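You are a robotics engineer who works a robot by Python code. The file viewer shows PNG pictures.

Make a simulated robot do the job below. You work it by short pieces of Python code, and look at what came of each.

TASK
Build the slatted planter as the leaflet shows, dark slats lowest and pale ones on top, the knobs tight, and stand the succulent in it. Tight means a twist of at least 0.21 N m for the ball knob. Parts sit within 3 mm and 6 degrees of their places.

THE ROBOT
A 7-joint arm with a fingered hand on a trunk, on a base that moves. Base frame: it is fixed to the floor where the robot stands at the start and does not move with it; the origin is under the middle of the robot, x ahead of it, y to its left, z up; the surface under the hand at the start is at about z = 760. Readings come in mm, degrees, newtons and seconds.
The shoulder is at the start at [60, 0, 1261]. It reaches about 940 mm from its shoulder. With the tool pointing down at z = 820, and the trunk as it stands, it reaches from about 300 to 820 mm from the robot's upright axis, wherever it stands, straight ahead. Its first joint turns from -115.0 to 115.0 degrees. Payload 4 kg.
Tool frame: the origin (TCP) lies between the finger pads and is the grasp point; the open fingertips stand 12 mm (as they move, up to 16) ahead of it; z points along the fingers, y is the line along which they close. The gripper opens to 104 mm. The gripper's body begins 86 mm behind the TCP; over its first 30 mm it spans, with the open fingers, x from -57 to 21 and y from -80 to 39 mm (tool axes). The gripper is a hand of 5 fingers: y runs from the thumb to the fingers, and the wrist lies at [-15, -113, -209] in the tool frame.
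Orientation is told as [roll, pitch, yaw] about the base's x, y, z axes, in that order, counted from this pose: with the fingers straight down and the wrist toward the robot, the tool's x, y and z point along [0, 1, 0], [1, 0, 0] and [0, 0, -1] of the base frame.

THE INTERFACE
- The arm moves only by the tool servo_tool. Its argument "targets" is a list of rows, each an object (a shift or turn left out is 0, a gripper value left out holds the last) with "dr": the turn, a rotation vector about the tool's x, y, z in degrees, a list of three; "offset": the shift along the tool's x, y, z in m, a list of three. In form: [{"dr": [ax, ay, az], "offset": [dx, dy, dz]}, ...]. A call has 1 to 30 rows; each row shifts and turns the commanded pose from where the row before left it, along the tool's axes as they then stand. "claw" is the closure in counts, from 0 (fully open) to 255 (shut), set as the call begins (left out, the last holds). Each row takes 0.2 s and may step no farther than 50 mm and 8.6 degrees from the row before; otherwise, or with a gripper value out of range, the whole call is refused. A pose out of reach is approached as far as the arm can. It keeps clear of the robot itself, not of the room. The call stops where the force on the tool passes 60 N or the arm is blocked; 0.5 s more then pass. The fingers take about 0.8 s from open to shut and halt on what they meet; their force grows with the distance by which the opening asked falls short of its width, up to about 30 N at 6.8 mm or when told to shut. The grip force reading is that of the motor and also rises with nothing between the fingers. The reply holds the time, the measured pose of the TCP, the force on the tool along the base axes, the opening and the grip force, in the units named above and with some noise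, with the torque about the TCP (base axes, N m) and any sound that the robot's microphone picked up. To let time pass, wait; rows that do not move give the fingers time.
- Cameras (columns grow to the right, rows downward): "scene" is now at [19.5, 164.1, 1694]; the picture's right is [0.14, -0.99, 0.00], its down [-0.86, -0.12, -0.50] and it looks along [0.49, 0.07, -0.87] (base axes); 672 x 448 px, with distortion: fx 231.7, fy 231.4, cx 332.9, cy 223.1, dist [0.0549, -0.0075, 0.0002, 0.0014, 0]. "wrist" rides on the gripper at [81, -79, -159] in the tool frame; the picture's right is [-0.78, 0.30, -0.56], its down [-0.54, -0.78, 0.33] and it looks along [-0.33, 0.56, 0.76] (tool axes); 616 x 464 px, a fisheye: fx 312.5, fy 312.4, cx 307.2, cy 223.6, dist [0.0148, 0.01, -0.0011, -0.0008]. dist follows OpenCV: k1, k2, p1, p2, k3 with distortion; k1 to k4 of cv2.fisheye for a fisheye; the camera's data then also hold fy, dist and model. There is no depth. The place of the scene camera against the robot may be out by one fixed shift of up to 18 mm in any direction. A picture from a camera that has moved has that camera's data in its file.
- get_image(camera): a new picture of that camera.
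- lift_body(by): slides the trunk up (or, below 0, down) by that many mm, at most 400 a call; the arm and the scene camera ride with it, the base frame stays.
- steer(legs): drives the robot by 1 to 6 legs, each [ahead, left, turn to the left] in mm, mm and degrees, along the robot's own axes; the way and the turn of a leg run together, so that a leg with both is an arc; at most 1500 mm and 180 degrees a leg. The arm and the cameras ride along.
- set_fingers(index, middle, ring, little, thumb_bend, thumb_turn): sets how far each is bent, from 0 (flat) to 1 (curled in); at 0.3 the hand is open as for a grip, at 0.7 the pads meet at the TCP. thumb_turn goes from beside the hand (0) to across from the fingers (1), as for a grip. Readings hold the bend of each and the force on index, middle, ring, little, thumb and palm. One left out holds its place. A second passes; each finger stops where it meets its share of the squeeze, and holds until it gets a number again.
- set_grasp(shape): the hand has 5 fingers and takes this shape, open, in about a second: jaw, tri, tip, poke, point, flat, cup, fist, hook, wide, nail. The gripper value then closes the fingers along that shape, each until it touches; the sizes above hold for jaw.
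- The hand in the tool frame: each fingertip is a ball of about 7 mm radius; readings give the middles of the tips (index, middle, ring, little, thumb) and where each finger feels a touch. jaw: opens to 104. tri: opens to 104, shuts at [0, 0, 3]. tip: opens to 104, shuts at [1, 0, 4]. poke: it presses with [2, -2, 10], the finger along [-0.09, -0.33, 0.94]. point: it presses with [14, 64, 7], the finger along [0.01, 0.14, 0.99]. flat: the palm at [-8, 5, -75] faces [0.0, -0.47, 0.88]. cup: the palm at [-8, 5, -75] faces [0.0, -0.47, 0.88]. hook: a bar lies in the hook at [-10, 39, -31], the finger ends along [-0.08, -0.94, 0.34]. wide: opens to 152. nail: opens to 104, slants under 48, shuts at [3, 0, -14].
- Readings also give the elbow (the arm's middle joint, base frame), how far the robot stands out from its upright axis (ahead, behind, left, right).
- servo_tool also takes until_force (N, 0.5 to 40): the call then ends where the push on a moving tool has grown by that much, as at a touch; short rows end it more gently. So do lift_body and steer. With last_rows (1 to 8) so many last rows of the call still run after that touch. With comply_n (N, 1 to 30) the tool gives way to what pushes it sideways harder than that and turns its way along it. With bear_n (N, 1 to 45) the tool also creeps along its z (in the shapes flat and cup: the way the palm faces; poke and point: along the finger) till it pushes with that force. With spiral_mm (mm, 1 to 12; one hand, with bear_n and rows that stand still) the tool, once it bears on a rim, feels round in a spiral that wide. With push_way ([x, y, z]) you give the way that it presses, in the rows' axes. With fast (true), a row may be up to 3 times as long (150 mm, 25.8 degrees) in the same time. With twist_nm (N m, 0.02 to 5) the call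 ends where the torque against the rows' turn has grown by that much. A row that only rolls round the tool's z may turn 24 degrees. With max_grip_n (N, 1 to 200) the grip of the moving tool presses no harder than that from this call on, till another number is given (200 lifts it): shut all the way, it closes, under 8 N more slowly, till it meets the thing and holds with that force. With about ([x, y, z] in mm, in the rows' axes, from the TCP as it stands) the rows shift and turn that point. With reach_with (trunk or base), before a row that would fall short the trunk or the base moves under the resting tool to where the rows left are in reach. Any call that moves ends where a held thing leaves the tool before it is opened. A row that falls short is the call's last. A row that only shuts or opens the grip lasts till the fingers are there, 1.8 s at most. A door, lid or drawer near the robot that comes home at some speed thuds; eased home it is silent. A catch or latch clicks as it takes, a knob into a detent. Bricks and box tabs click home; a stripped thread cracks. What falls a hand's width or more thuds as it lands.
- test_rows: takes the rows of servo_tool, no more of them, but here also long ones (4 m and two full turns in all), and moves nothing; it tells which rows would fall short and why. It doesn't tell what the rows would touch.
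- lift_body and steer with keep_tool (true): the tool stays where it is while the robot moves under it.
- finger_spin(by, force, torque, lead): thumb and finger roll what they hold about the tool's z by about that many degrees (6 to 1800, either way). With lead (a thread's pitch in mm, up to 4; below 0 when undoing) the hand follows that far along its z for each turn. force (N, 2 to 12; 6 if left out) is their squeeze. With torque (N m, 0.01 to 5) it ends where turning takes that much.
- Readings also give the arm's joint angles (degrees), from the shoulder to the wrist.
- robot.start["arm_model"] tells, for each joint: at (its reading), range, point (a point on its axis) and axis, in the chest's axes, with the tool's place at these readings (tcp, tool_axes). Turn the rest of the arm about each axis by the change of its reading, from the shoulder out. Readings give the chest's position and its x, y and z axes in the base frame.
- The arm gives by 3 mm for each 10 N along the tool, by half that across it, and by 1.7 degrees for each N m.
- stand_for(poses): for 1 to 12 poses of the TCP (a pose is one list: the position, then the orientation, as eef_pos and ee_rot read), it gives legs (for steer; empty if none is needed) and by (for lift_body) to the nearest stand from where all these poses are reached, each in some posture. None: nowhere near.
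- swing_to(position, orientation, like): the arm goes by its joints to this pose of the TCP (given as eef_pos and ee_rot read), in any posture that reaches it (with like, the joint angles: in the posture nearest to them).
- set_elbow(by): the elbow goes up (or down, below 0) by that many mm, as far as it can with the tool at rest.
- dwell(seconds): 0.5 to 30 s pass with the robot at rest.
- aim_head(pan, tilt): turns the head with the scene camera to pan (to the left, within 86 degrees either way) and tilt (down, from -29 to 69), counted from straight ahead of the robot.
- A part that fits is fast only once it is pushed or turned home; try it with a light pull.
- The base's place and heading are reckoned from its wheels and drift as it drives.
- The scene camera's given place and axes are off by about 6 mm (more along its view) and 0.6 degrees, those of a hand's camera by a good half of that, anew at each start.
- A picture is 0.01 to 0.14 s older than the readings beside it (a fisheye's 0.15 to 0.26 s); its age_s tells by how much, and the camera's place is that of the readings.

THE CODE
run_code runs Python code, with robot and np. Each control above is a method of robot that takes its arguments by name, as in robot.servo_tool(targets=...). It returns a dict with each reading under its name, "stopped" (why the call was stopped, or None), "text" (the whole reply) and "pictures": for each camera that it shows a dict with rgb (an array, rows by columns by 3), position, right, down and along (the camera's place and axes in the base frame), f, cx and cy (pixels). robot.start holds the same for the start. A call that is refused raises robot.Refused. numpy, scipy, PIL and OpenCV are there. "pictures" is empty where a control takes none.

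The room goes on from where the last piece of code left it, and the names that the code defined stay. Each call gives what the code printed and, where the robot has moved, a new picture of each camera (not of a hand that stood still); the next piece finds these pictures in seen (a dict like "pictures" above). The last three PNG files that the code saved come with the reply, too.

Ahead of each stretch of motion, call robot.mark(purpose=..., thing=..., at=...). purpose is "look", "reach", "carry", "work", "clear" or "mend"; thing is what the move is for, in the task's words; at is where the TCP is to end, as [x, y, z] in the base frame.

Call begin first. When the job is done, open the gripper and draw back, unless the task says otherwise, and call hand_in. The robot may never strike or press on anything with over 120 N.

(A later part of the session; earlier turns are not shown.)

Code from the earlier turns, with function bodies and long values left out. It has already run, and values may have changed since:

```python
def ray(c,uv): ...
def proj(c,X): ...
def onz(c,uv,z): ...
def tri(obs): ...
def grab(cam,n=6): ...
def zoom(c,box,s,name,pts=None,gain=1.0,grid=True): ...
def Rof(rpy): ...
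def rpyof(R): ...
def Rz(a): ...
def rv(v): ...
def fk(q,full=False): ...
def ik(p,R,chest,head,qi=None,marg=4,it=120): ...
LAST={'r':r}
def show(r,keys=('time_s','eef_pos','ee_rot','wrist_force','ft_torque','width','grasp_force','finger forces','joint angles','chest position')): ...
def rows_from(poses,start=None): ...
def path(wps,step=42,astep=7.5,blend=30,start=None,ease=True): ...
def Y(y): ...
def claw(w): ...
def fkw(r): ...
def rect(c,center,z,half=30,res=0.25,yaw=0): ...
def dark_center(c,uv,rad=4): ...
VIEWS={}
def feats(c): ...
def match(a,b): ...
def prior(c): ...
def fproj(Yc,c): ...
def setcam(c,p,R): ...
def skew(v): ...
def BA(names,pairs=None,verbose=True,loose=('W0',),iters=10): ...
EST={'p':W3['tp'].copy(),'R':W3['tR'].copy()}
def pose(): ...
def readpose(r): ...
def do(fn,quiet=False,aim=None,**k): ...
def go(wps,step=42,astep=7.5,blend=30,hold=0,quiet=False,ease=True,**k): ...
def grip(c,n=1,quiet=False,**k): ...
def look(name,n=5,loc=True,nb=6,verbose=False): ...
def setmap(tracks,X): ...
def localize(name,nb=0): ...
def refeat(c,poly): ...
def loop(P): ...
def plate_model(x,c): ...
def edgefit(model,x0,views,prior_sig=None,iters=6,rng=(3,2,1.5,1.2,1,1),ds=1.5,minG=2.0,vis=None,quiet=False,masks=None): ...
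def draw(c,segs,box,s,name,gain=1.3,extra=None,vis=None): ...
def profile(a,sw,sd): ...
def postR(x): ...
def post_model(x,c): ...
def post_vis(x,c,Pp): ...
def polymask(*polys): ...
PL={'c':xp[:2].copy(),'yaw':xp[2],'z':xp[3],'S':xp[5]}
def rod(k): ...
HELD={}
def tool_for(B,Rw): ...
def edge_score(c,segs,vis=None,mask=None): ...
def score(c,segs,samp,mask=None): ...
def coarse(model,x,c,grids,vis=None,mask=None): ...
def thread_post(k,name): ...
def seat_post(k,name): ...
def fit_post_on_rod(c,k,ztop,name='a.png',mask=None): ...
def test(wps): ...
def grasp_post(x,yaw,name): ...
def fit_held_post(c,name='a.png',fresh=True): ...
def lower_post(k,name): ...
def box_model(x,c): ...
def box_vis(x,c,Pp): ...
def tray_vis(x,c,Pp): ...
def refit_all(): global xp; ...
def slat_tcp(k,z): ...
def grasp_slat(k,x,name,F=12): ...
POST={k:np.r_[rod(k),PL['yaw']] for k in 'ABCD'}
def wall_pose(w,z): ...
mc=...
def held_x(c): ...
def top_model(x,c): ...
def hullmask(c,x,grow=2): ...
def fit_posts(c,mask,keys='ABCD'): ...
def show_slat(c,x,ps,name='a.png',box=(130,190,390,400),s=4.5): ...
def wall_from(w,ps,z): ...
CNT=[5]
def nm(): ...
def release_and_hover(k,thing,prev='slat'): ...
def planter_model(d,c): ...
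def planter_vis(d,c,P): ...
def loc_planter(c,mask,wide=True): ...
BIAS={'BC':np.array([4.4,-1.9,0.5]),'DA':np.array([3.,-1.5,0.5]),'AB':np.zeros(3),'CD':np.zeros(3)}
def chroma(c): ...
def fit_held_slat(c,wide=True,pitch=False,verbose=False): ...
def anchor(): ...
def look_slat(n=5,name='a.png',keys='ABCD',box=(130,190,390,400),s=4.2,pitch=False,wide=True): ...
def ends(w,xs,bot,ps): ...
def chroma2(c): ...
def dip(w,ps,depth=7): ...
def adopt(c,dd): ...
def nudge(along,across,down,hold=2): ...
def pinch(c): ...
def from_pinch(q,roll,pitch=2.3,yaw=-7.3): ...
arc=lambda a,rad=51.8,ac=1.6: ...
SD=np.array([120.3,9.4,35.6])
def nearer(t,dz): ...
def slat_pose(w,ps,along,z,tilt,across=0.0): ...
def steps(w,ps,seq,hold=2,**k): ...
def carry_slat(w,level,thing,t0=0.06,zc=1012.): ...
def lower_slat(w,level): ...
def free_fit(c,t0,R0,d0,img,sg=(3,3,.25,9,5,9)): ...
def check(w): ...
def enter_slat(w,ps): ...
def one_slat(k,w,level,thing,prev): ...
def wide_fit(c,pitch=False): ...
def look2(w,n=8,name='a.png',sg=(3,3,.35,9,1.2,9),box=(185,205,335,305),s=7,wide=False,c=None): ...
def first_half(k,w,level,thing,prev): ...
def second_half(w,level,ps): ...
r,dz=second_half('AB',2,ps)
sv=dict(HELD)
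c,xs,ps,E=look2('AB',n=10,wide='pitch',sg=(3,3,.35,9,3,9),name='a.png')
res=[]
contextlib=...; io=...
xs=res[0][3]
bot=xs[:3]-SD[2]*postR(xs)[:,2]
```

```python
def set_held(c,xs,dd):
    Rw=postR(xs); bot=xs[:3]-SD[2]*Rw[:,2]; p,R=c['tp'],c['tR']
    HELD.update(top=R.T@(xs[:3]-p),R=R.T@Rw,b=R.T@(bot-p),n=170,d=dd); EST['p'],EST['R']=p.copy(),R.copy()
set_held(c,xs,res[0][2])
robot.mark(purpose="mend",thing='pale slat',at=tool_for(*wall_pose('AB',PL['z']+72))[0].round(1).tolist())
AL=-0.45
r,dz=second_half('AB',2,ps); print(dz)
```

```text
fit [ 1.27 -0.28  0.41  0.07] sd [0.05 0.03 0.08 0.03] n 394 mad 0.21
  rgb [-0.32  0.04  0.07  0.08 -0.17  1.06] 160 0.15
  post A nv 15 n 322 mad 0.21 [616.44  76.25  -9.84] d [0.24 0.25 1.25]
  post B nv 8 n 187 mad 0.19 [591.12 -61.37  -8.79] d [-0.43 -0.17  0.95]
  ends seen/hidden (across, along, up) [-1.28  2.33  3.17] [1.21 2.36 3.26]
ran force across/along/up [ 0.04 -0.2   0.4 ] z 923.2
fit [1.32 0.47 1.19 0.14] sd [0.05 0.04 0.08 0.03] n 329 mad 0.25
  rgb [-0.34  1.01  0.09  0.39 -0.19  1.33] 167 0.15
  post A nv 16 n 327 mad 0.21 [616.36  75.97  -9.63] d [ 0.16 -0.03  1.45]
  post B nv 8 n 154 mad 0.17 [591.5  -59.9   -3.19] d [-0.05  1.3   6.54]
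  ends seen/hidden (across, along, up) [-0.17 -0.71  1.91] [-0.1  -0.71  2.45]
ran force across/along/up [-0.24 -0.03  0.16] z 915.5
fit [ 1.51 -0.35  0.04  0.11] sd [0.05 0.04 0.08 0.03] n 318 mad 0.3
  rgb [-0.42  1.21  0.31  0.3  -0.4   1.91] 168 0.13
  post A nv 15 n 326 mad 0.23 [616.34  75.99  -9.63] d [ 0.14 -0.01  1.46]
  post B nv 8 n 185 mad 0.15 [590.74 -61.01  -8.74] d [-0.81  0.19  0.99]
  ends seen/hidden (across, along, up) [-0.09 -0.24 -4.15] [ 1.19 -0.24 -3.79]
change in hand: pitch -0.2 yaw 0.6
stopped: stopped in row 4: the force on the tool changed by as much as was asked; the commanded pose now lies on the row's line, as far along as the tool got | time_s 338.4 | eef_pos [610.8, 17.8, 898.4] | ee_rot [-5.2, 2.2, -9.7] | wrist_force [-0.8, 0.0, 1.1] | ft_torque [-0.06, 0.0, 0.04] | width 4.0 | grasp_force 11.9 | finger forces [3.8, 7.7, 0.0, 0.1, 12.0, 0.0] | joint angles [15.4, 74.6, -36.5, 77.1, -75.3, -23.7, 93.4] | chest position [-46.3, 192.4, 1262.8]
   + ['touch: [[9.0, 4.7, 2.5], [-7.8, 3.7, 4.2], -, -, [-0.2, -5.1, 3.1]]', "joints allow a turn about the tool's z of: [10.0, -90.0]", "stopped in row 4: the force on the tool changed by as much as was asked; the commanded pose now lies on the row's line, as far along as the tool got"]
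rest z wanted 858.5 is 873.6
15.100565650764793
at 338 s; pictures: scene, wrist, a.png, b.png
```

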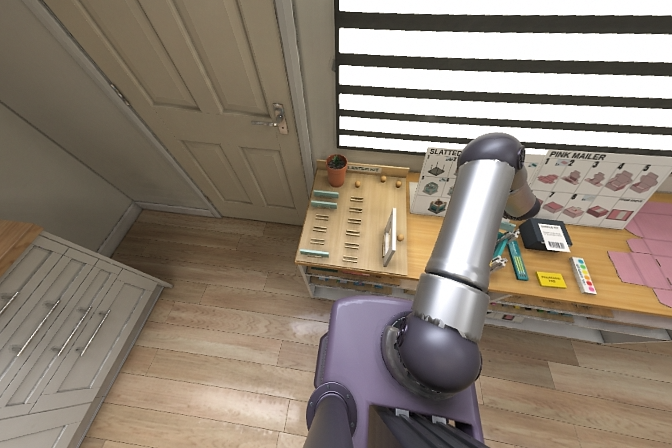

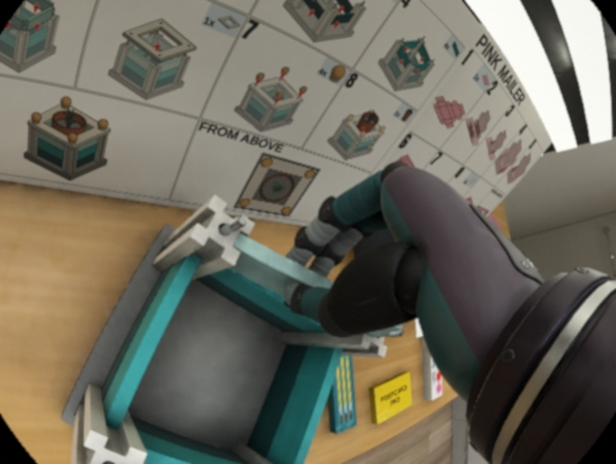

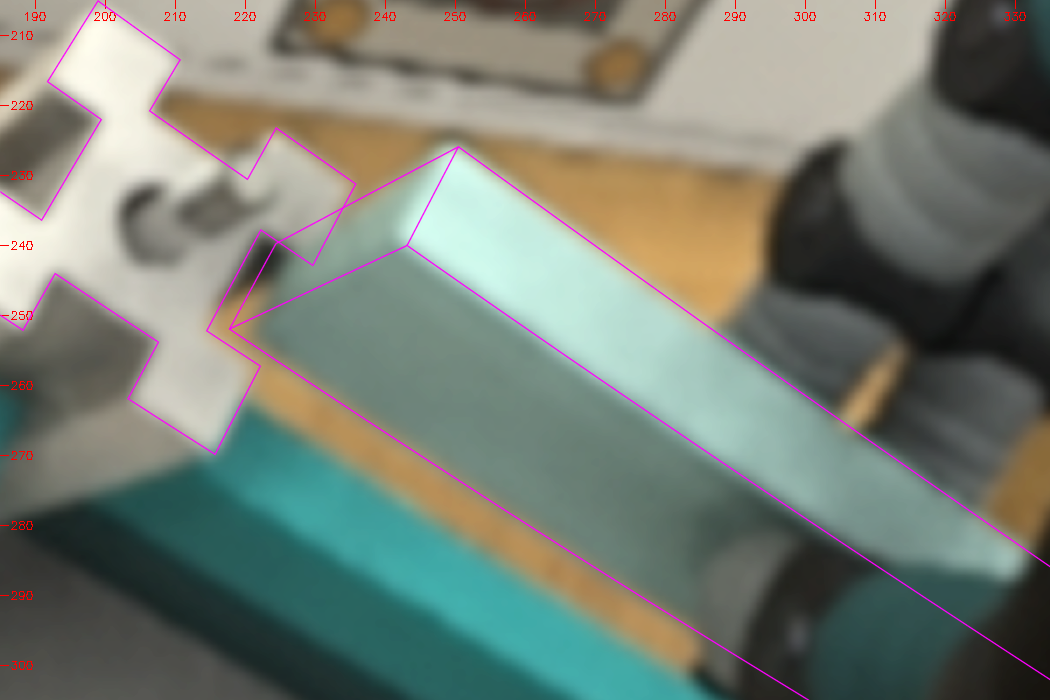

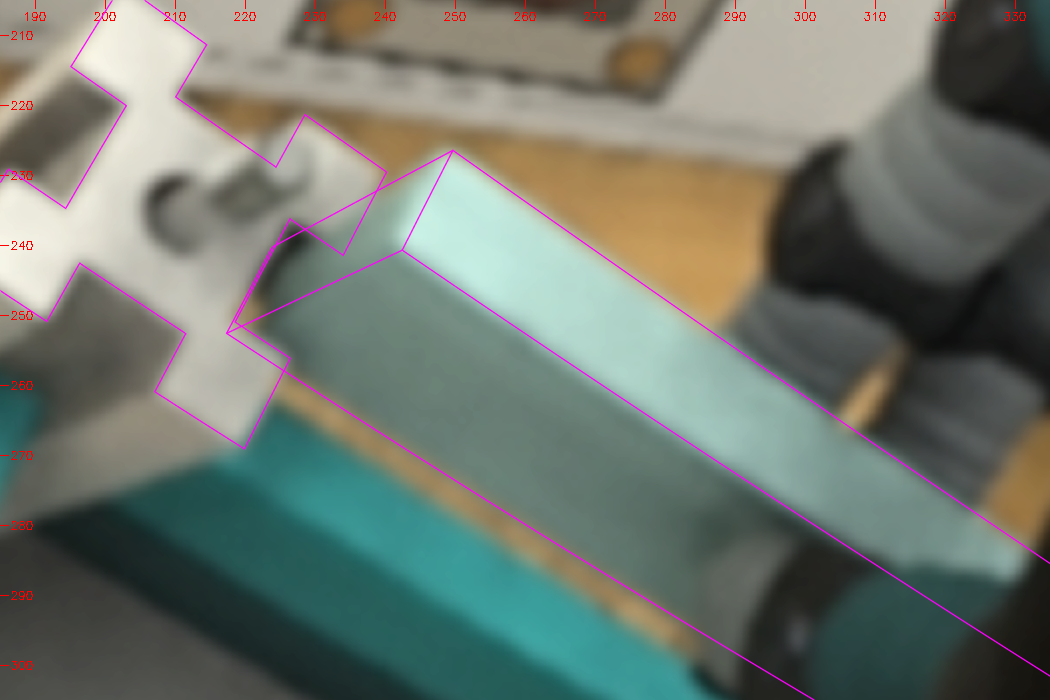

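```python
c=look(nm(),n=10,loc=False); d=loc_planter(c,mc*hullmask(c,held_x(c),4)); print(d)
zoom(c,(170,185,400,375),5,'a.png',gain=1.3)
def multi_fit(c,pts=(-12,-8,-4,0,4),ros=(-2,1),acs=(-1,0.5),als=(0,),sg=(3,3,.7,9,9,9)):
    res=[]
    for pt_ in pts:
      for ro in ros:
        for ac in acs:
         for al in als:
          with contextlib.redirect_stdout(io.StringIO()):
            try: d_,x_=free_fit(c,HELD['t0'],HELD['R0'],np.array([ac,al,0,ro,pt_,0.5]),c,sg=sg)
            except Exception: continue
          res.append((len(LAST['e']),np.median(np.abs(LAST['e'])),d_,x_))
    res.sort(key=lambda t:-t[0]/(0.1+t[1]))
    for t in res[:5]: print(t[0],round(t[1],2),t[2])
    return res
res=multi_fit(c,pts=(-16,-12,-9,-6,-3,0))
xs=res[0][3]; bot=xs[:3]-SD[2]*postR(xs)[:,2]; E=ends('AB',xs,bot,{}); show_slat(c,xs,{k:POST[k] for k in 'AB'},name='b.png',box=(185,205,335,305),s=7)
sc=grab('scene',5); zoom(sc,(450,190,550,290),9,'c.png')
```

```text
fit [ 0.96  0.44  1.16 -0.04] sd [0.05 0.03 0.07 0.03] n 337 mad 0.18
[ 0.96  0.44  1.16 -0.04]
170 0.2 [ -1.58   0.46   1.18   1.51 -16.68   1.63]
170 0.2 [ -1.58   0.45   1.2    1.5  -16.75   1.63]
137 0.16 [  0.37   0.09  -0.25  -4.5  -16.82   0.57]
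137 0.16 [  0.37   0.09  -0.25  -4.51 -16.79   0.59]
137 0.17 [  0.37   0.09  -0.25  -4.52 -16.78   0.6 ]
  ends seen/hidden (across, along, up) [ -1.37  -8.58 -34.03] [-0.78 -3.67 -0.04]
Traceback (most recent call last):
  File "code94", line 17, in <module>
    xs=res[0][3]; bot=xs[:3]-SD[2]*postR(xs)[:,2]; E=ends('AB',xs,bot,{}); show_slat(c,xs,{k:POST[k] for k in 'AB'},name='b.png',box=(185,205,335,305),s=7)
                                                                           ~~~~~~~~~^^^^^^^^^^^^^^^^^^^^^^^^^^^^^^^^^^^^^^^^^^^^^^^^^^^^^^^^^^^^^^^^^^^^^^^
  File "code47", line 45, in show_slat
    for y in ps.values(): dr(post_model(y,c)[:20],lambda P:post_vis(y,c,P))
                             ~~~~~~~~~~^^^^^
  File "code19", line 56, in post_model
    L,a,sw,sd=x[6:10]; pr=profile(a,sw,sd); R=postR(x)
    ^^^^^^^^^
ValueError: not enough values to unpack (expected 4, got 0)
at 338 s; pictures: a.png
```

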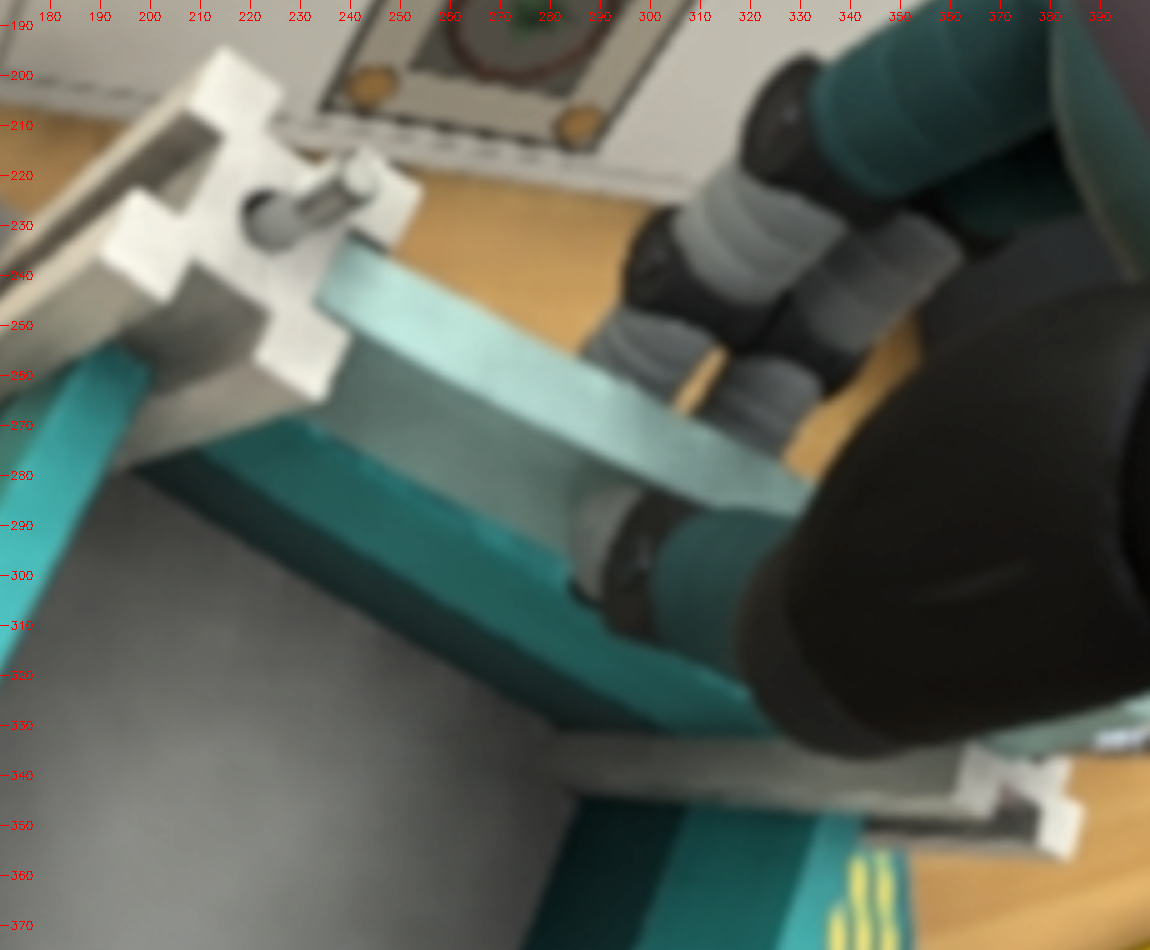

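```python
set_held(c,xs,res[0][2]); anchor()
tgt=slat_pose('AB',{},-1.5,9,0,0); p,R=pose()
print(p,rpyof(R),tgt[0],rpyof(tgt[1]))
mid=slat_pose('AB',{},-3.2,-5,-8,-0.6)
print(mid[0],rpyof(mid[1]))
print(test([mid,tgt]))
```

```text
[609.31  17.1  897.07] [-5.33  2.24 -9.72] [609.55  15.65 927.17] [11.08  0.42 -9.38]
[608.07  10.85 914.42] [19.07  0.31 -9.33]
every row is in reach
fingertips at the last pose, as now bent (base frame): [[621.0, 22.0, 926.0], [617.0, 5.0, 921.0], [600.0, -22.0, 987.0], [597.0, -34.0, 989.0], [600.0, 17.0, 924.0]]
None
at 338 s; pictures: scene, wrist
```

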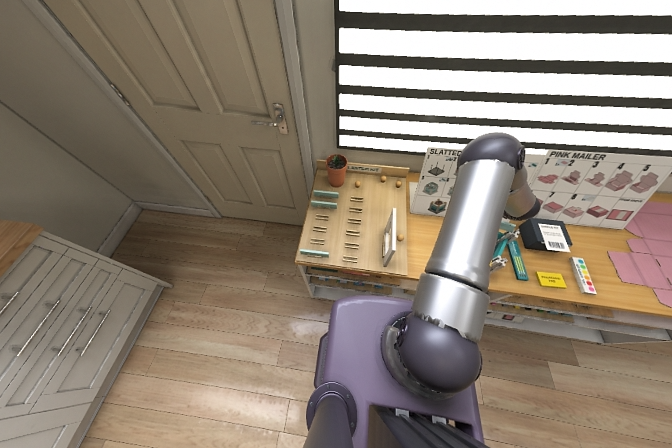

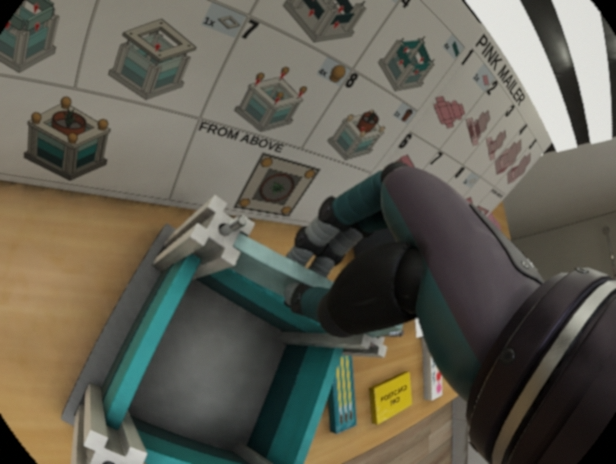

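```python
def look3(w,pts=(-6,-3,0,3,6),name='a.png',n=8):
    c=look(nm(),n=n,loc=False); d=loc_planter(c,mc*hullmask(c,held_x(c),6)); BIAS[w]=d[:3].copy()
    anchor(); res=multi_fit(c,pts=pts,ros=(-3,0,3),acs=(-1.2,0,1.2),sg=(3,3,.5,9,9,9))
    xs=res[0][3]; set_held(c,xs,res[0][2]); HELD['n']=res[0][0]; anchor(); bot=xs[:3]-SD[2]*postR(xs)[:,2]
    ps=fit_posts(c,mc*hullmask(c,xs),w); ps={k:v for k,v in ps.items() if np.linalg.norm(v[:2]-POST[k][:2])<1.0}; E=ends(w,xs,bot,ps)
    show_slat(c,xs,ps,name=name,box=(185,205,335,305),s=7)
    return c,xs,ps,E
r=go([slat_pose('AB',{},-1.5,9,3,0)],step=9,astep=4,hold=2)
c,xs,ps,E=look3('AB')
```

```text
stopped: None | time_s 339.9 | eef_pos [611.7, 15.4, 926.6] | ee_rot [8.1, 0.2, -9.4] | wrist_force [0.4, -0.1, 0.3] | ft_torque [0.01, 0.04, -0.01] | width 3.6 | grasp_force 12.5 | finger forces [4.6, 6.6, 0.0, 0.1, 11.2, 0.0] | joint angles [22.8, 71.2, -33.6, 77.2, -75.7, -35.9, 94.3] | chest position [-46.0, 191.9, 1262.9]
   + ['mean force: [0.03, 0.79, 0.22]', 'touch: [[8.6, 5.3, 3.5], [-7.8, 4.2, 4.1], -, -, [-0.4, -6.0, 2.8]]', "joints allow a turn about the tool's z of: [20.0, -90.0]"]
fit [ 0.85 -0.89  0.55 -0.05] sd [0.04 0.03 0.09 0.03] n 247 mad 0.16
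192 0.12 [-0.25  0.04  0.51  1.23  3.9  -1.62]
191 0.12 [-0.23  0.07  0.48  1.24  3.87 -1.62]
192 0.12 [-0.3   0.02  0.61  1.24  3.71 -1.72]
193 0.12 [-0.2   0.06  0.41  1.25  3.95 -1.58]
189 0.12 [-0.2   0.07  0.43  1.23  4.04 -1.54]
  post A nv 17 n 260 mad 0.18 [616.52  76.44  -8.79] d [0.32 0.44 2.29]
  post B nv 8 n 200 mad 0.18 [591.48 -61.27  -9.6 ] d [-0.07 -0.07  0.13]
  ends seen/hidden (across, along, up) [ 1.56 -0.82  8.45] [-1.68 -0.76  6.61]
at 340 s; pictures: scene, wrist, a.png
```

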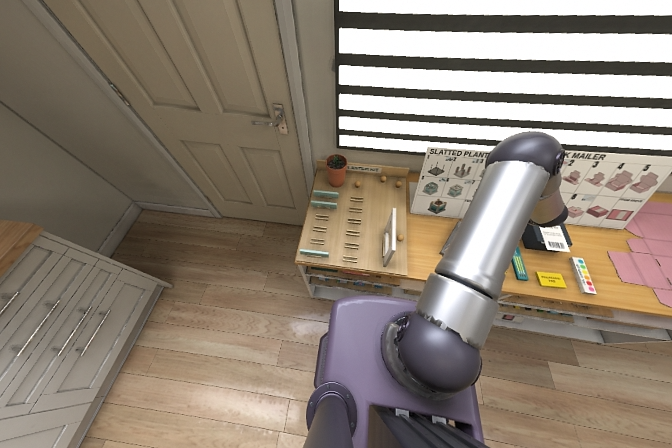

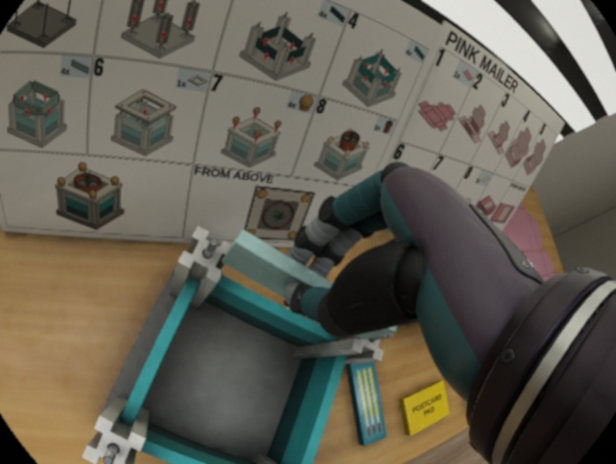

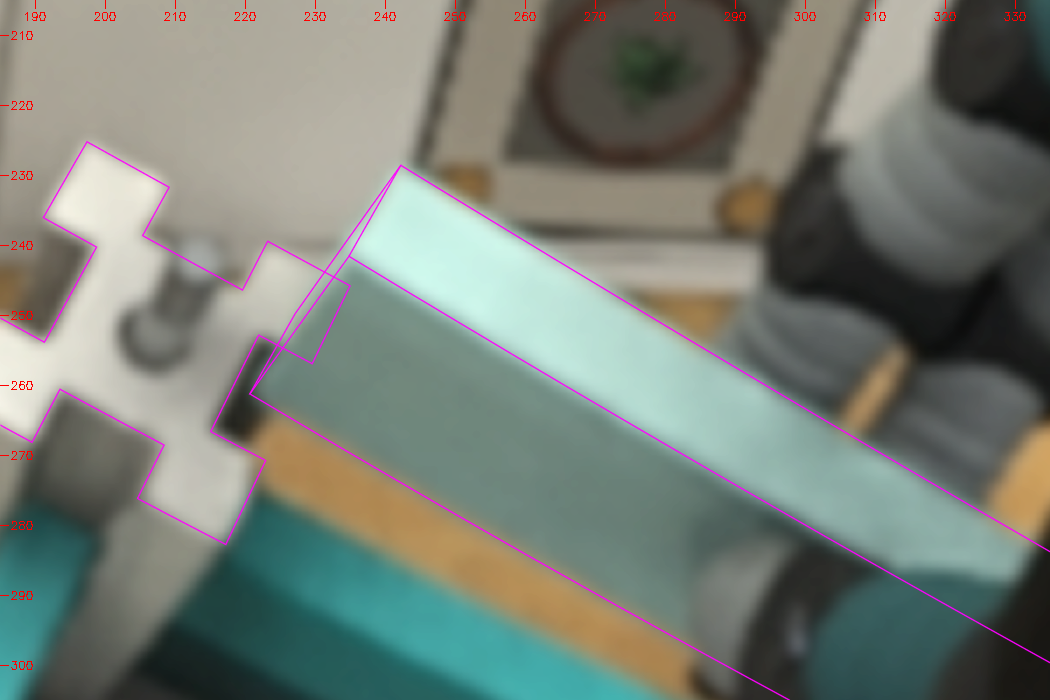

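```python
AL=-0.4
robot.mark(purpose="carry",thing='pale slat',at=tool_for(*wall_pose('AB',PL['z']+72))[0].round(1).tolist())
r,dp=enter_slat('AB',ps); print(dp,LAST['F'])
```

```text
fit [ 0.58 -0.83  0.32 -0.06] sd [0.04 0.03 0.09 0.03] n 280 mad 0.19
  rgb [-0.01  0.07  0.05 -0.07  0.1   0.07] 188 0.14
  post A nv 16 n 261 mad 0.24 [616.45  76.39  -8.99] d [0.25 0.39 2.09]
  post B nv 9 n 222 mad 0.17 [591.47 -61.79 -10.09] d [-0.08 -0.59 -0.35]
  ends seen/hidden (across, along, up) [-0.29 -0.66  3.77] [-0.42 -0.66  3.91]
ran force across/along/up [ 0.73  0.44 -0.35] z 915.2
fit [ 0.21 -1.31  0.8  -0.08] sd [0.04 0.03 0.09 0.03] n 253 mad 0.2
  rgb [ 0.03  0.36  0.09 -0.13  0.33  1.2 ] 182 0.14
  post A nv 15 n 270 mad 0.2 [616.48  76.39  -8.91] d [0.28 0.39 2.17]
  post B nv 9 n 253 mad 0.16 [591.51 -61.66  -9.82] d [-0.04 -0.46 -0.09]
  ends seen/hidden (across, along, up) [-1.24  1.21 -3.86] [ 1.    1.24 -4.88]
change in hand: pitch 0.2 yaw 1.1
0.2285209083706658 [ 0.73  0.44 -0.35]
at 342 s; pictures: scene, wrist, a.png, b.png
```

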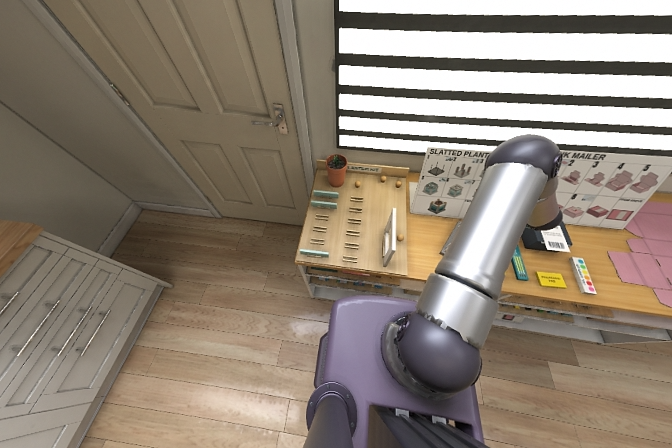

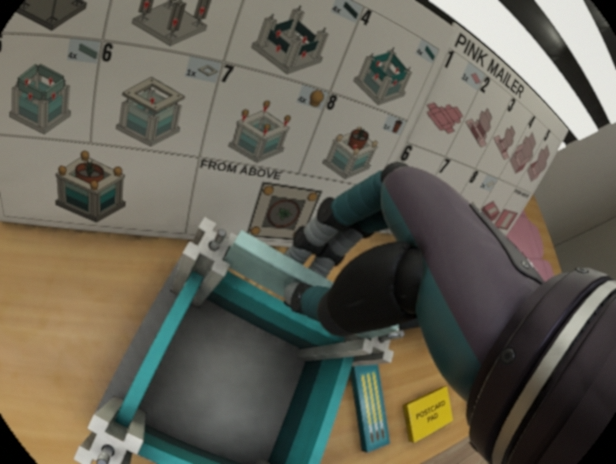

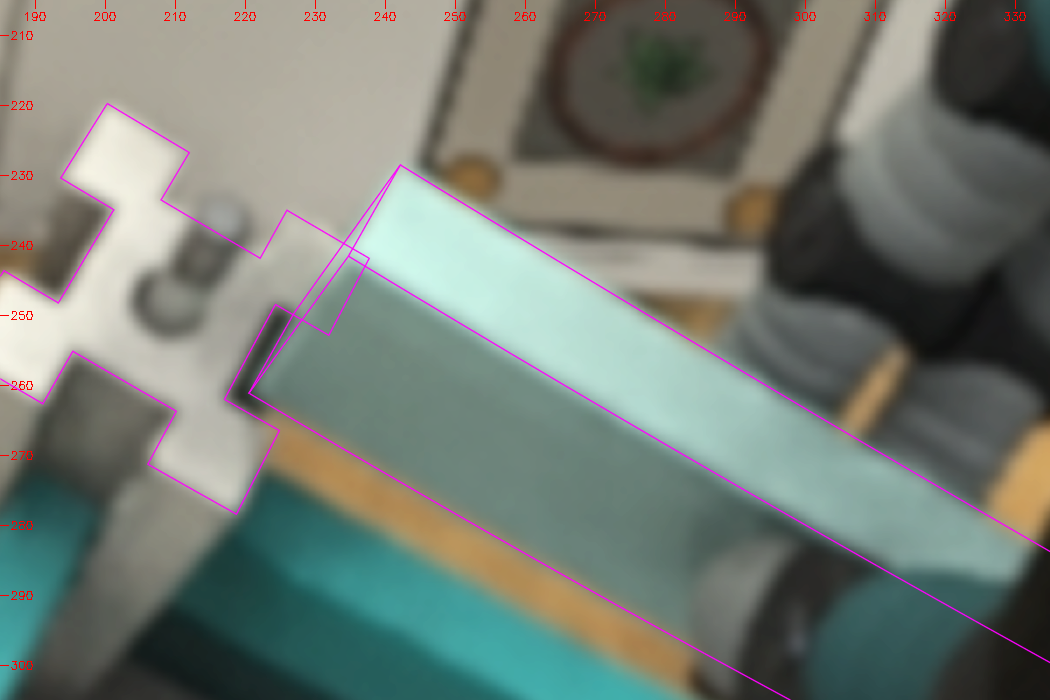

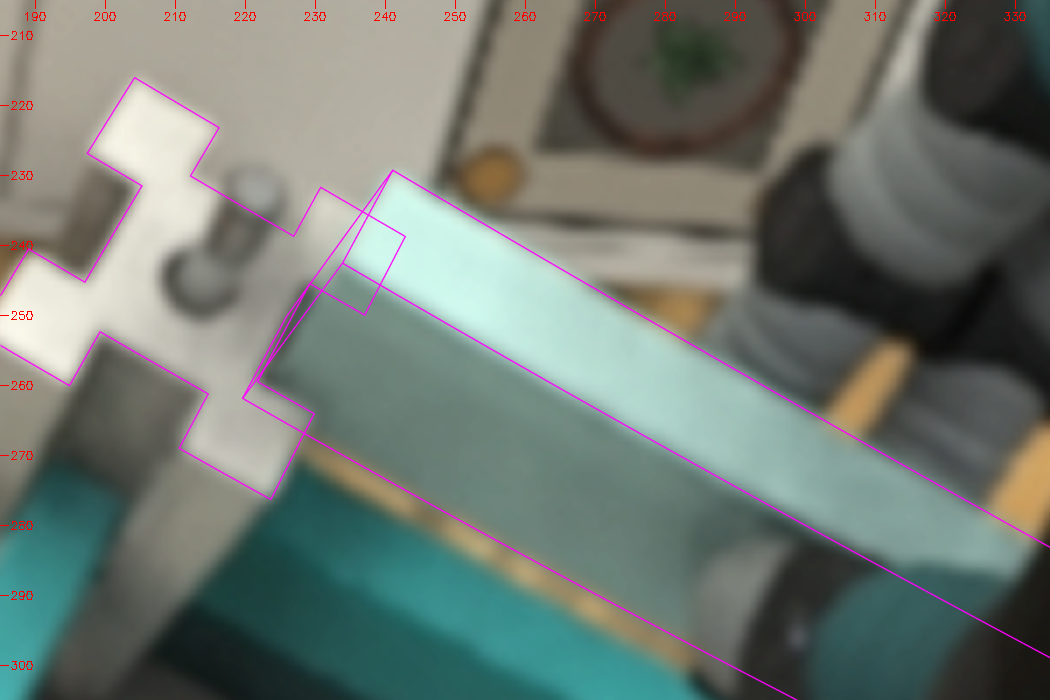

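```python
def lower_slat(w,level,al=0.0):
    zb=PL['z']+35.6*level
    p,R=pose(); dz=zb-4-(p+R@HELD['b'])[2]; a=wall_pose(w,0)[1][:,1]*al
    r=go([(p+a+[0,0,-4],R),(p+a+[0,0,dz],R)],step=8,blend=2,ease=False,until_force=3.5) if al else go([(p+[0,0,dz],R)],step=8,ease=False,until_force=3.5)
    c=look(nm(),n=3,loc=False); zz=(c['tp']+c['tR']@HELD['b'])[2]-BIAS[w][2]; print('rest z wanted',round(zb,1),'is',zz.round(1))
    return r,zz-zb
r,dz=lower_slat('AB',2,-0.8)
c=look(nm(),n=6,loc=False); zoom(c,(170,165,420,375),4,'a.png',gain=1.3)
```

```text
stopped: stopped in row 5: the force on the tool changed by as much as was asked; the commanded pose now lies on the row's line, as far along as the tool got | time_s 344.4 | eef_pos [611.4, 14.8, 884.3] | ee_rot [7.3, -0.9, -7.9] | wrist_force [-0.2, -1.0, 1.4] | ft_torque [0.01, 0.01, 0.05] | width 1.8 | grasp_force 12.2 | finger forces [4.2, 7.9, 0.0, 0.0, 12.2, 0.0] | joint angles [24.2, 76.1, -31.4, 75.0, -68.7, -35.0, 85.8] | chest position [-46.2, 191.9, 1262.8]
   + ['touch: [[9.8, 5.3, 3.5], [-8.7, 3.8, 4.2], -, -, [-0.5, -6.1, 4.6]]', "joints allow a turn about the tool's z of: [30.0, -80.0]", "stopped in row 5: the force on the tool changed by as much as was asked; the commanded pose now lies on the row's line, as far along as the tool got"]
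rest z wanted 858.5 is 861.2
at 344 s; pictures: scene, wrist, a.png
```

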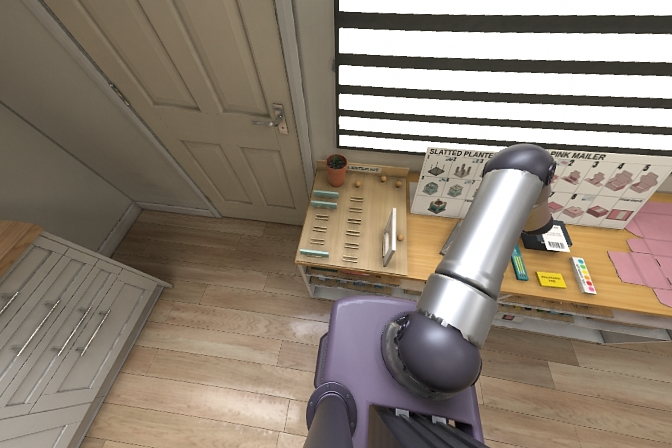

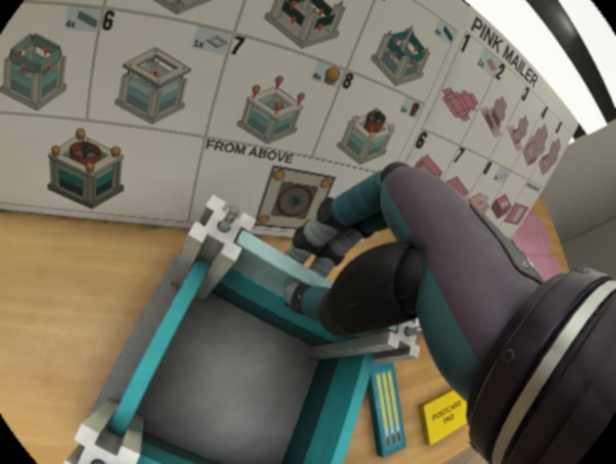

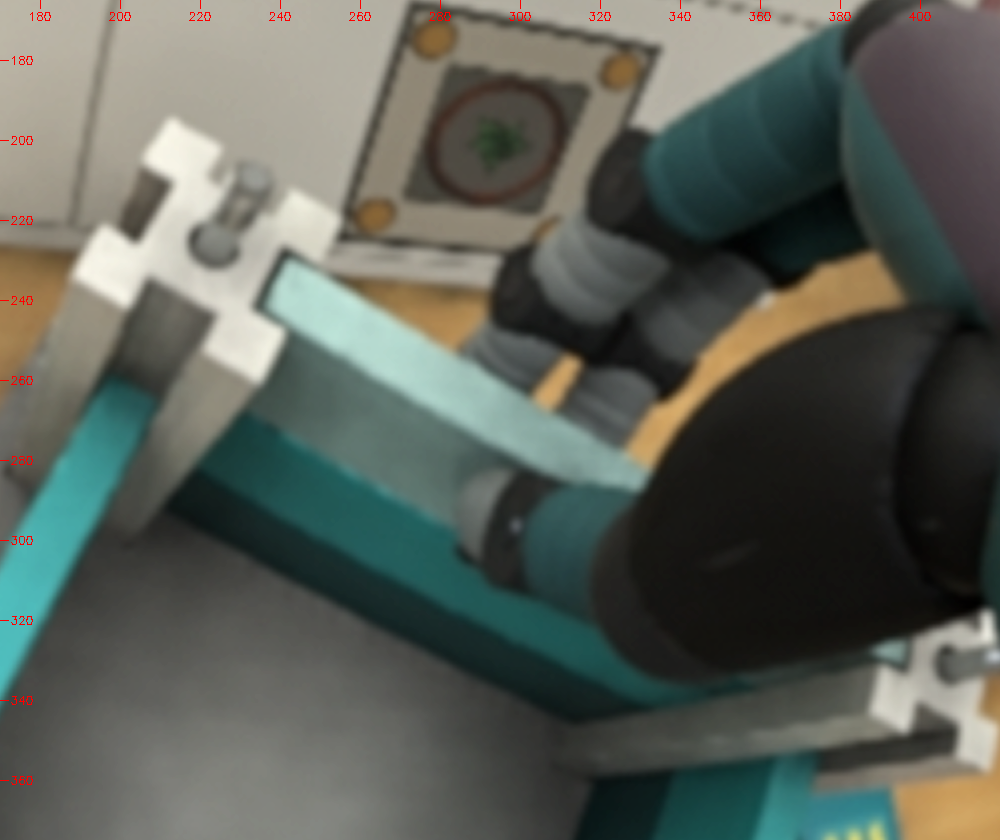

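```python
c,xs,ps,E=first_half('L1','BC',2,'pale slat','pale slat')
print(CNT)
```

```text
stopped: None | time_s 352.0 | eef_pos [448.4, 687.1, 839.7] | ee_rot [0.0, 0.1, 18.9] | wrist_force [-0.5, -0.1, 0.2] | ft_torque [-0.04, 0.0, 0.01] | width 31.1 | grasp_force 0.0 | finger forces [0.1, 0.0, 0.1, 0.0, 0.0, 0.0] | joint angles [-43.0, 79.3, -17.6, 68.0, -54.6, 9.1, 96.5] | chest position [-46.6, 194.5, 1265.7]
   + ["joints allow a turn about the tool's z of: [70.0, -110.0]"]
S89 n 0 inl 0 tcp [448.01 686.29 840.11] [ 0.03  0.09 18.88] corr [0. 0. 0. 0. 0. 0.]
fit [452.18 671.97 807.67   0.78  -0.02  19.29 120.2    9.4   35.6 ] sd [0.16 0.11 0.3  0.35 0.1  0.18 0.1  0.05 0.1 ] n 150 mad 0.27
stored [451.26 671.74 807.5 ]
colour of top [109 131 123]
S90 n 4 inl 0 tcp [447.21 682.49 800.39] [-0.11  0.19 19.36] corr [0. 0. 0. 0. 0. 0.]
slat top in tool [-11.11   0.08  -7.67]
stopped: None | time_s 355.2 | eef_pos [448.1, 682.9, 800.0] | ee_rot [-0.1, 0.1, 19.4] | wrist_force [2.4, 0.7, 0.8] | ft_torque [0.03, -0.01, 0.0] | width 6.1 | grasp_force 12.1 | finger forces [6.4, 6.1, 0.0, 0.0, 11.0, 0.0] | joint angles [-44.3, 85.6, -20.9, 64.1, -53.2, 6.7, 99.0] | chest position [-46.4, 194.6, 1265.7]
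   + ['mean force: [0.54, 0.18, 0.12]', 'touch: [[9.2, 5.5, 5.8], [-8.4, 4.9, 4.6], -, -, [-0.2, -4.4, 2.1]]', "joints allow a turn about the tool's z of: [60.0, -100.0]"]
[[9.6, 9.6, 4.8], [-8.3, 9.9, 4.1], [-24.2, -7.3, -61.8], [-35.7, -7.9, -66.5], [0.3, -10.4, 1.8]]
fit [ 4.84 -0.95  0.55  0.17] sd [0.04 0.05 0.12 0.03] n 397 mad 0.34
  coarse [-2.8  0.   0.  -1.5  0.   0. ]
  rgb [-2.89  0.28  0.22 -1.81 -1.73 -1.03] 183 0.15
  post B nv 19 n 258 mad 0.24 [591.52 -61.59 -11.55] d [-0.03 -0.39 -1.82]
  post C nv 8 n 203 mad 0.21 [455.19 -36.99  -9.74] d [ 0.64 -0.24 -0.24]
  ends seen/hidden (across, along, up) [-0.6  -3.92 23.35] [-3.06 -3.84 27.08]
[91]
at 361 s; pictures: scene, wrist, c.png
```

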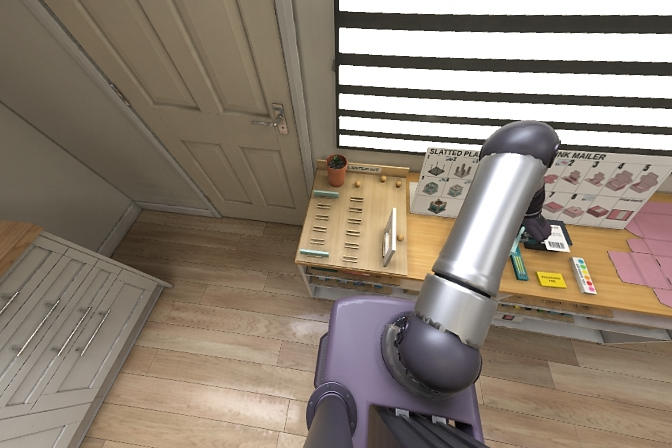

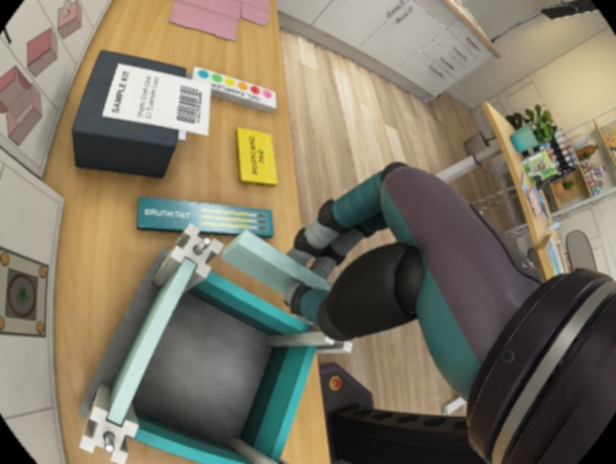

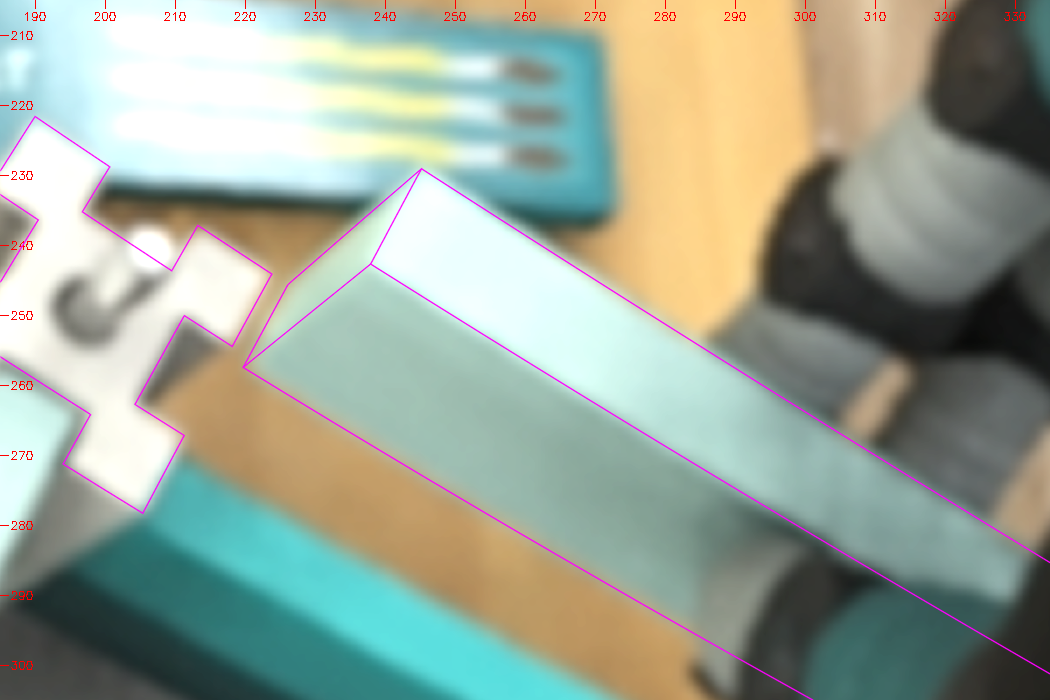

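```python
r,dp=enter_slat('BC',ps); print(dp,LAST['F'])
```

```text
fit [ 4.83 -1.75  1.42 -0.01] sd [0.03 0.05 0.11 0.03] n 363 mad 0.26
  rgb [-0.38  0.14  0.11  0.16  0.25  0.8 ] 176 0.16
  post B nv 16 n 271 mad 0.16 [591.73 -61.42 -11.06] d [ 0.18 -0.22 -1.33]
  post C nv 8 n 185 mad 0.23 [456.09 -37.21  -9.48] d [ 1.54 -0.46  0.02]
  ends seen/hidden (across, along, up) [-2.62 -0.9   4.29] [-0.96 -0.89  3.76]
ran force across/along/up [-0.23 -0.45 -0.3 ] z 924.8
fit [ 4.97 -2.93  1.48 -0.12] sd [0.04 0.05 0.11 0.03] n 363 mad 0.41
  rgb [-0.38  0.25  0.1   0.23  0.42  0.75] 171 0.16
  post B nv 15 n 264 mad 0.24 [591.73 -61.45 -11.41] d [ 0.18 -0.25 -1.68]
  post C nv 8 n 211 mad 0.28 [455.66 -37.26  -9.61] d [ 1.11 -0.51 -0.11]
  ends seen/hidden (across, along, up) [-1.18  0.14  3.29] [-0.43  0.14  2.45]
ran force across/along/up [-0.23  0.16  0.8 ] z 926.0
fit [ 5.02 -2.81  1.18 -0.24] sd [0.04 0.05 0.11 0.03] n 317 mad 0.52
  rgb [-0.43  0.31  0.1   0.46  0.7   0.87] 181 0.18
  post B nv 16 n 252 mad 0.28 [591.86 -61.26 -12.01] d [ 0.31 -0.06 -2.28]
  post C nv 8 n 186 mad 0.19 [454.81 -37.18  -9.91] d [ 0.26 -0.43 -0.41]
  ends seen/hidden (across, along, up) [-0.31  1.04  3.69] [-0.12  1.04  3.23]
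ran force across/along/up [-0.05  0.18 -0.52] z 916.2
fit [ 4.82 -2.36  0.49  0.01] sd [0.04 0.06 0.12 0.03] n 319 mad 0.39
  rgb [-0.59  0.42  0.41  0.6   1.73  1.26] 183 0.15
  post B nv 15 n 246 mad 0.28 [591.66 -61.7  -11.57] d [ 0.11 -0.5  -1.84]
  post C nv 8 n 188 mad 0.18 [454.91 -37.17  -9.43] d [ 0.36 -0.42  0.07]
  ends seen/hidden (across, along, up) [ 0.16 -0.08 -3.67] [ 0.68 -0.07 -5.32]
change in hand: pitch 1.0 yaw 0.4
1.0292731967829438 [-0.05  0.18 -0.52]
at 365 s; pictures: scene, wrist, a.png, b.png
```

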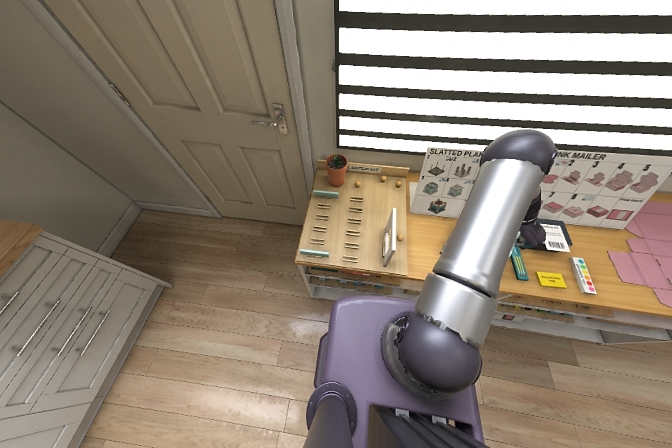

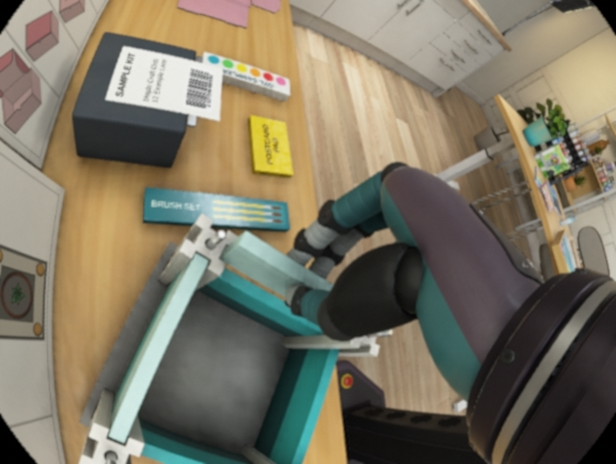

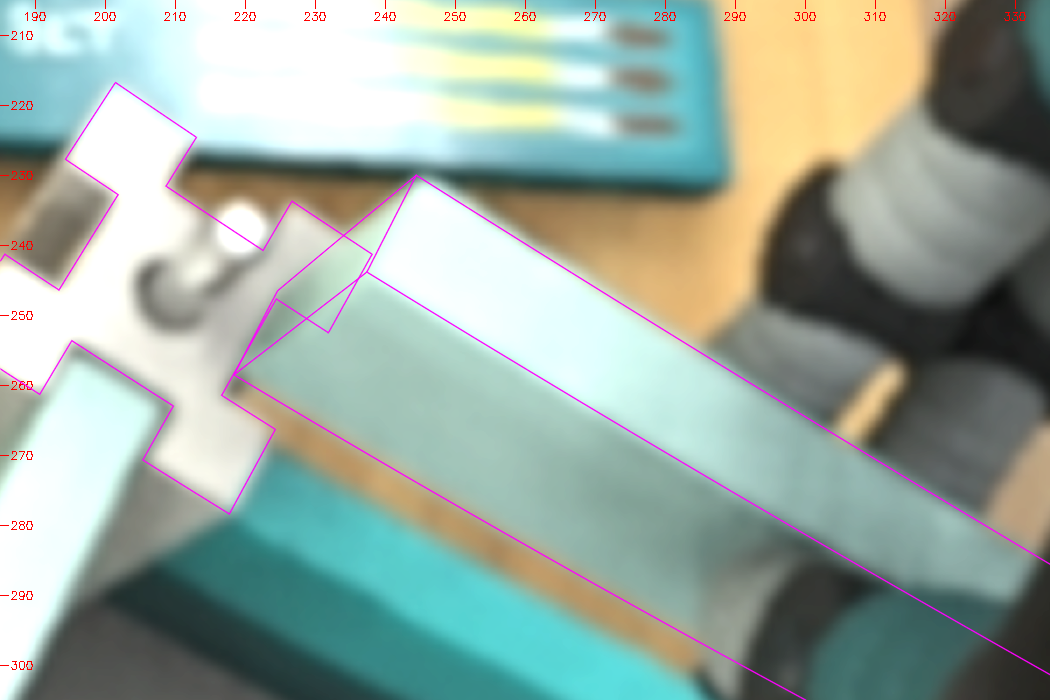

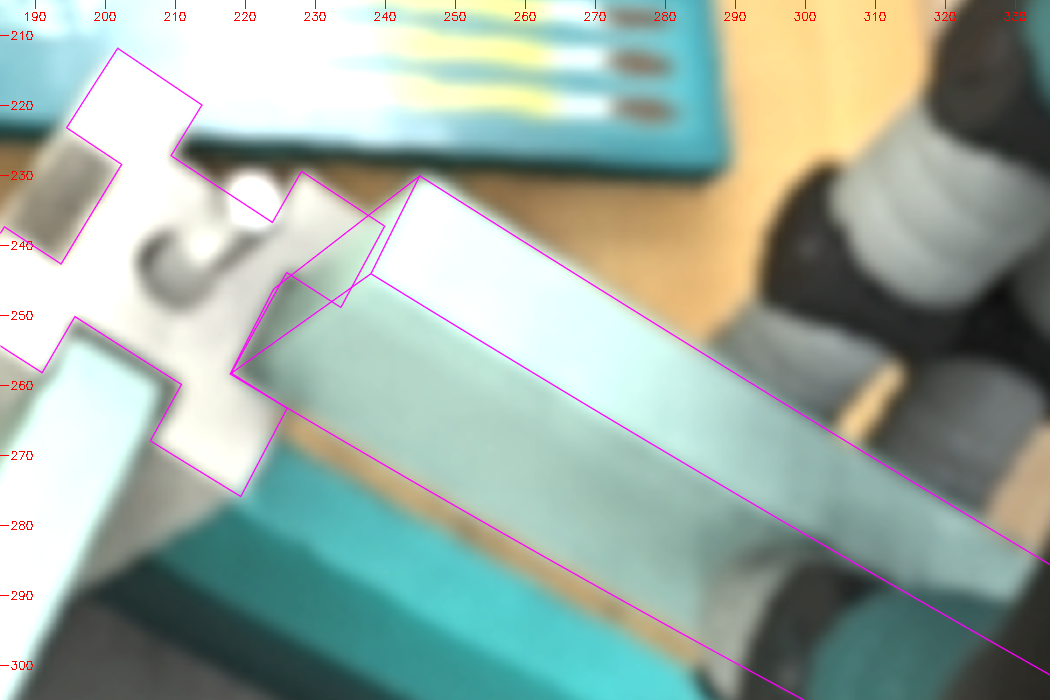

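```python
r,dz=lower_slat('BC',2)
c=look(nm(),n=6,loc=False); zoom(c,(170,165,420,375),4,'a.png',gain=1.0)
zoom(VIEWS['S89'],(0,0,616,464),2,'b.png',gain=1.5)
zoom(VIEWS['S72'],(0,0,616,464),2,'c.png',gain=1.5)
```

```text
stopped: stopped in row 5: the force on the tool changed by as much as was asked; the commanded pose now lies on the row's line, as far along as the tool got | time_s 366.9 | eef_pos [536.6, -57.2, 885.3] | ee_rot [0.7, 1.5, -100.3] | wrist_force [0.0, -0.1, 1.8] | ft_torque [0.03, -0.01, -0.01] | width 5.0 | grasp_force 11.8 | finger forces [5.7, 5.4, 0.0, 0.0, 11.1, 0.0] | joint angles [21.0, 75.3, -25.4, 69.0, -17.7, 38.7, 105.7] | chest position [-46.0, 192.0, 1263.4]
   + ['touch: [[8.2, 4.1, 3.9], [-9.1, 3.8, 4.2], -, -, [0.0, -6.1, 3.2]]', "joints allow a turn about the tool's z of: [70.0, -200.0]", "stopped in row 5: the force on the tool changed by as much as was asked; the commanded pose now lies on the row's line, as far along as the tool got"]
rest z wanted 858.5 is 859.1
at 367 s; pictures: scene, wrist, a.png, b.png, c.png
```

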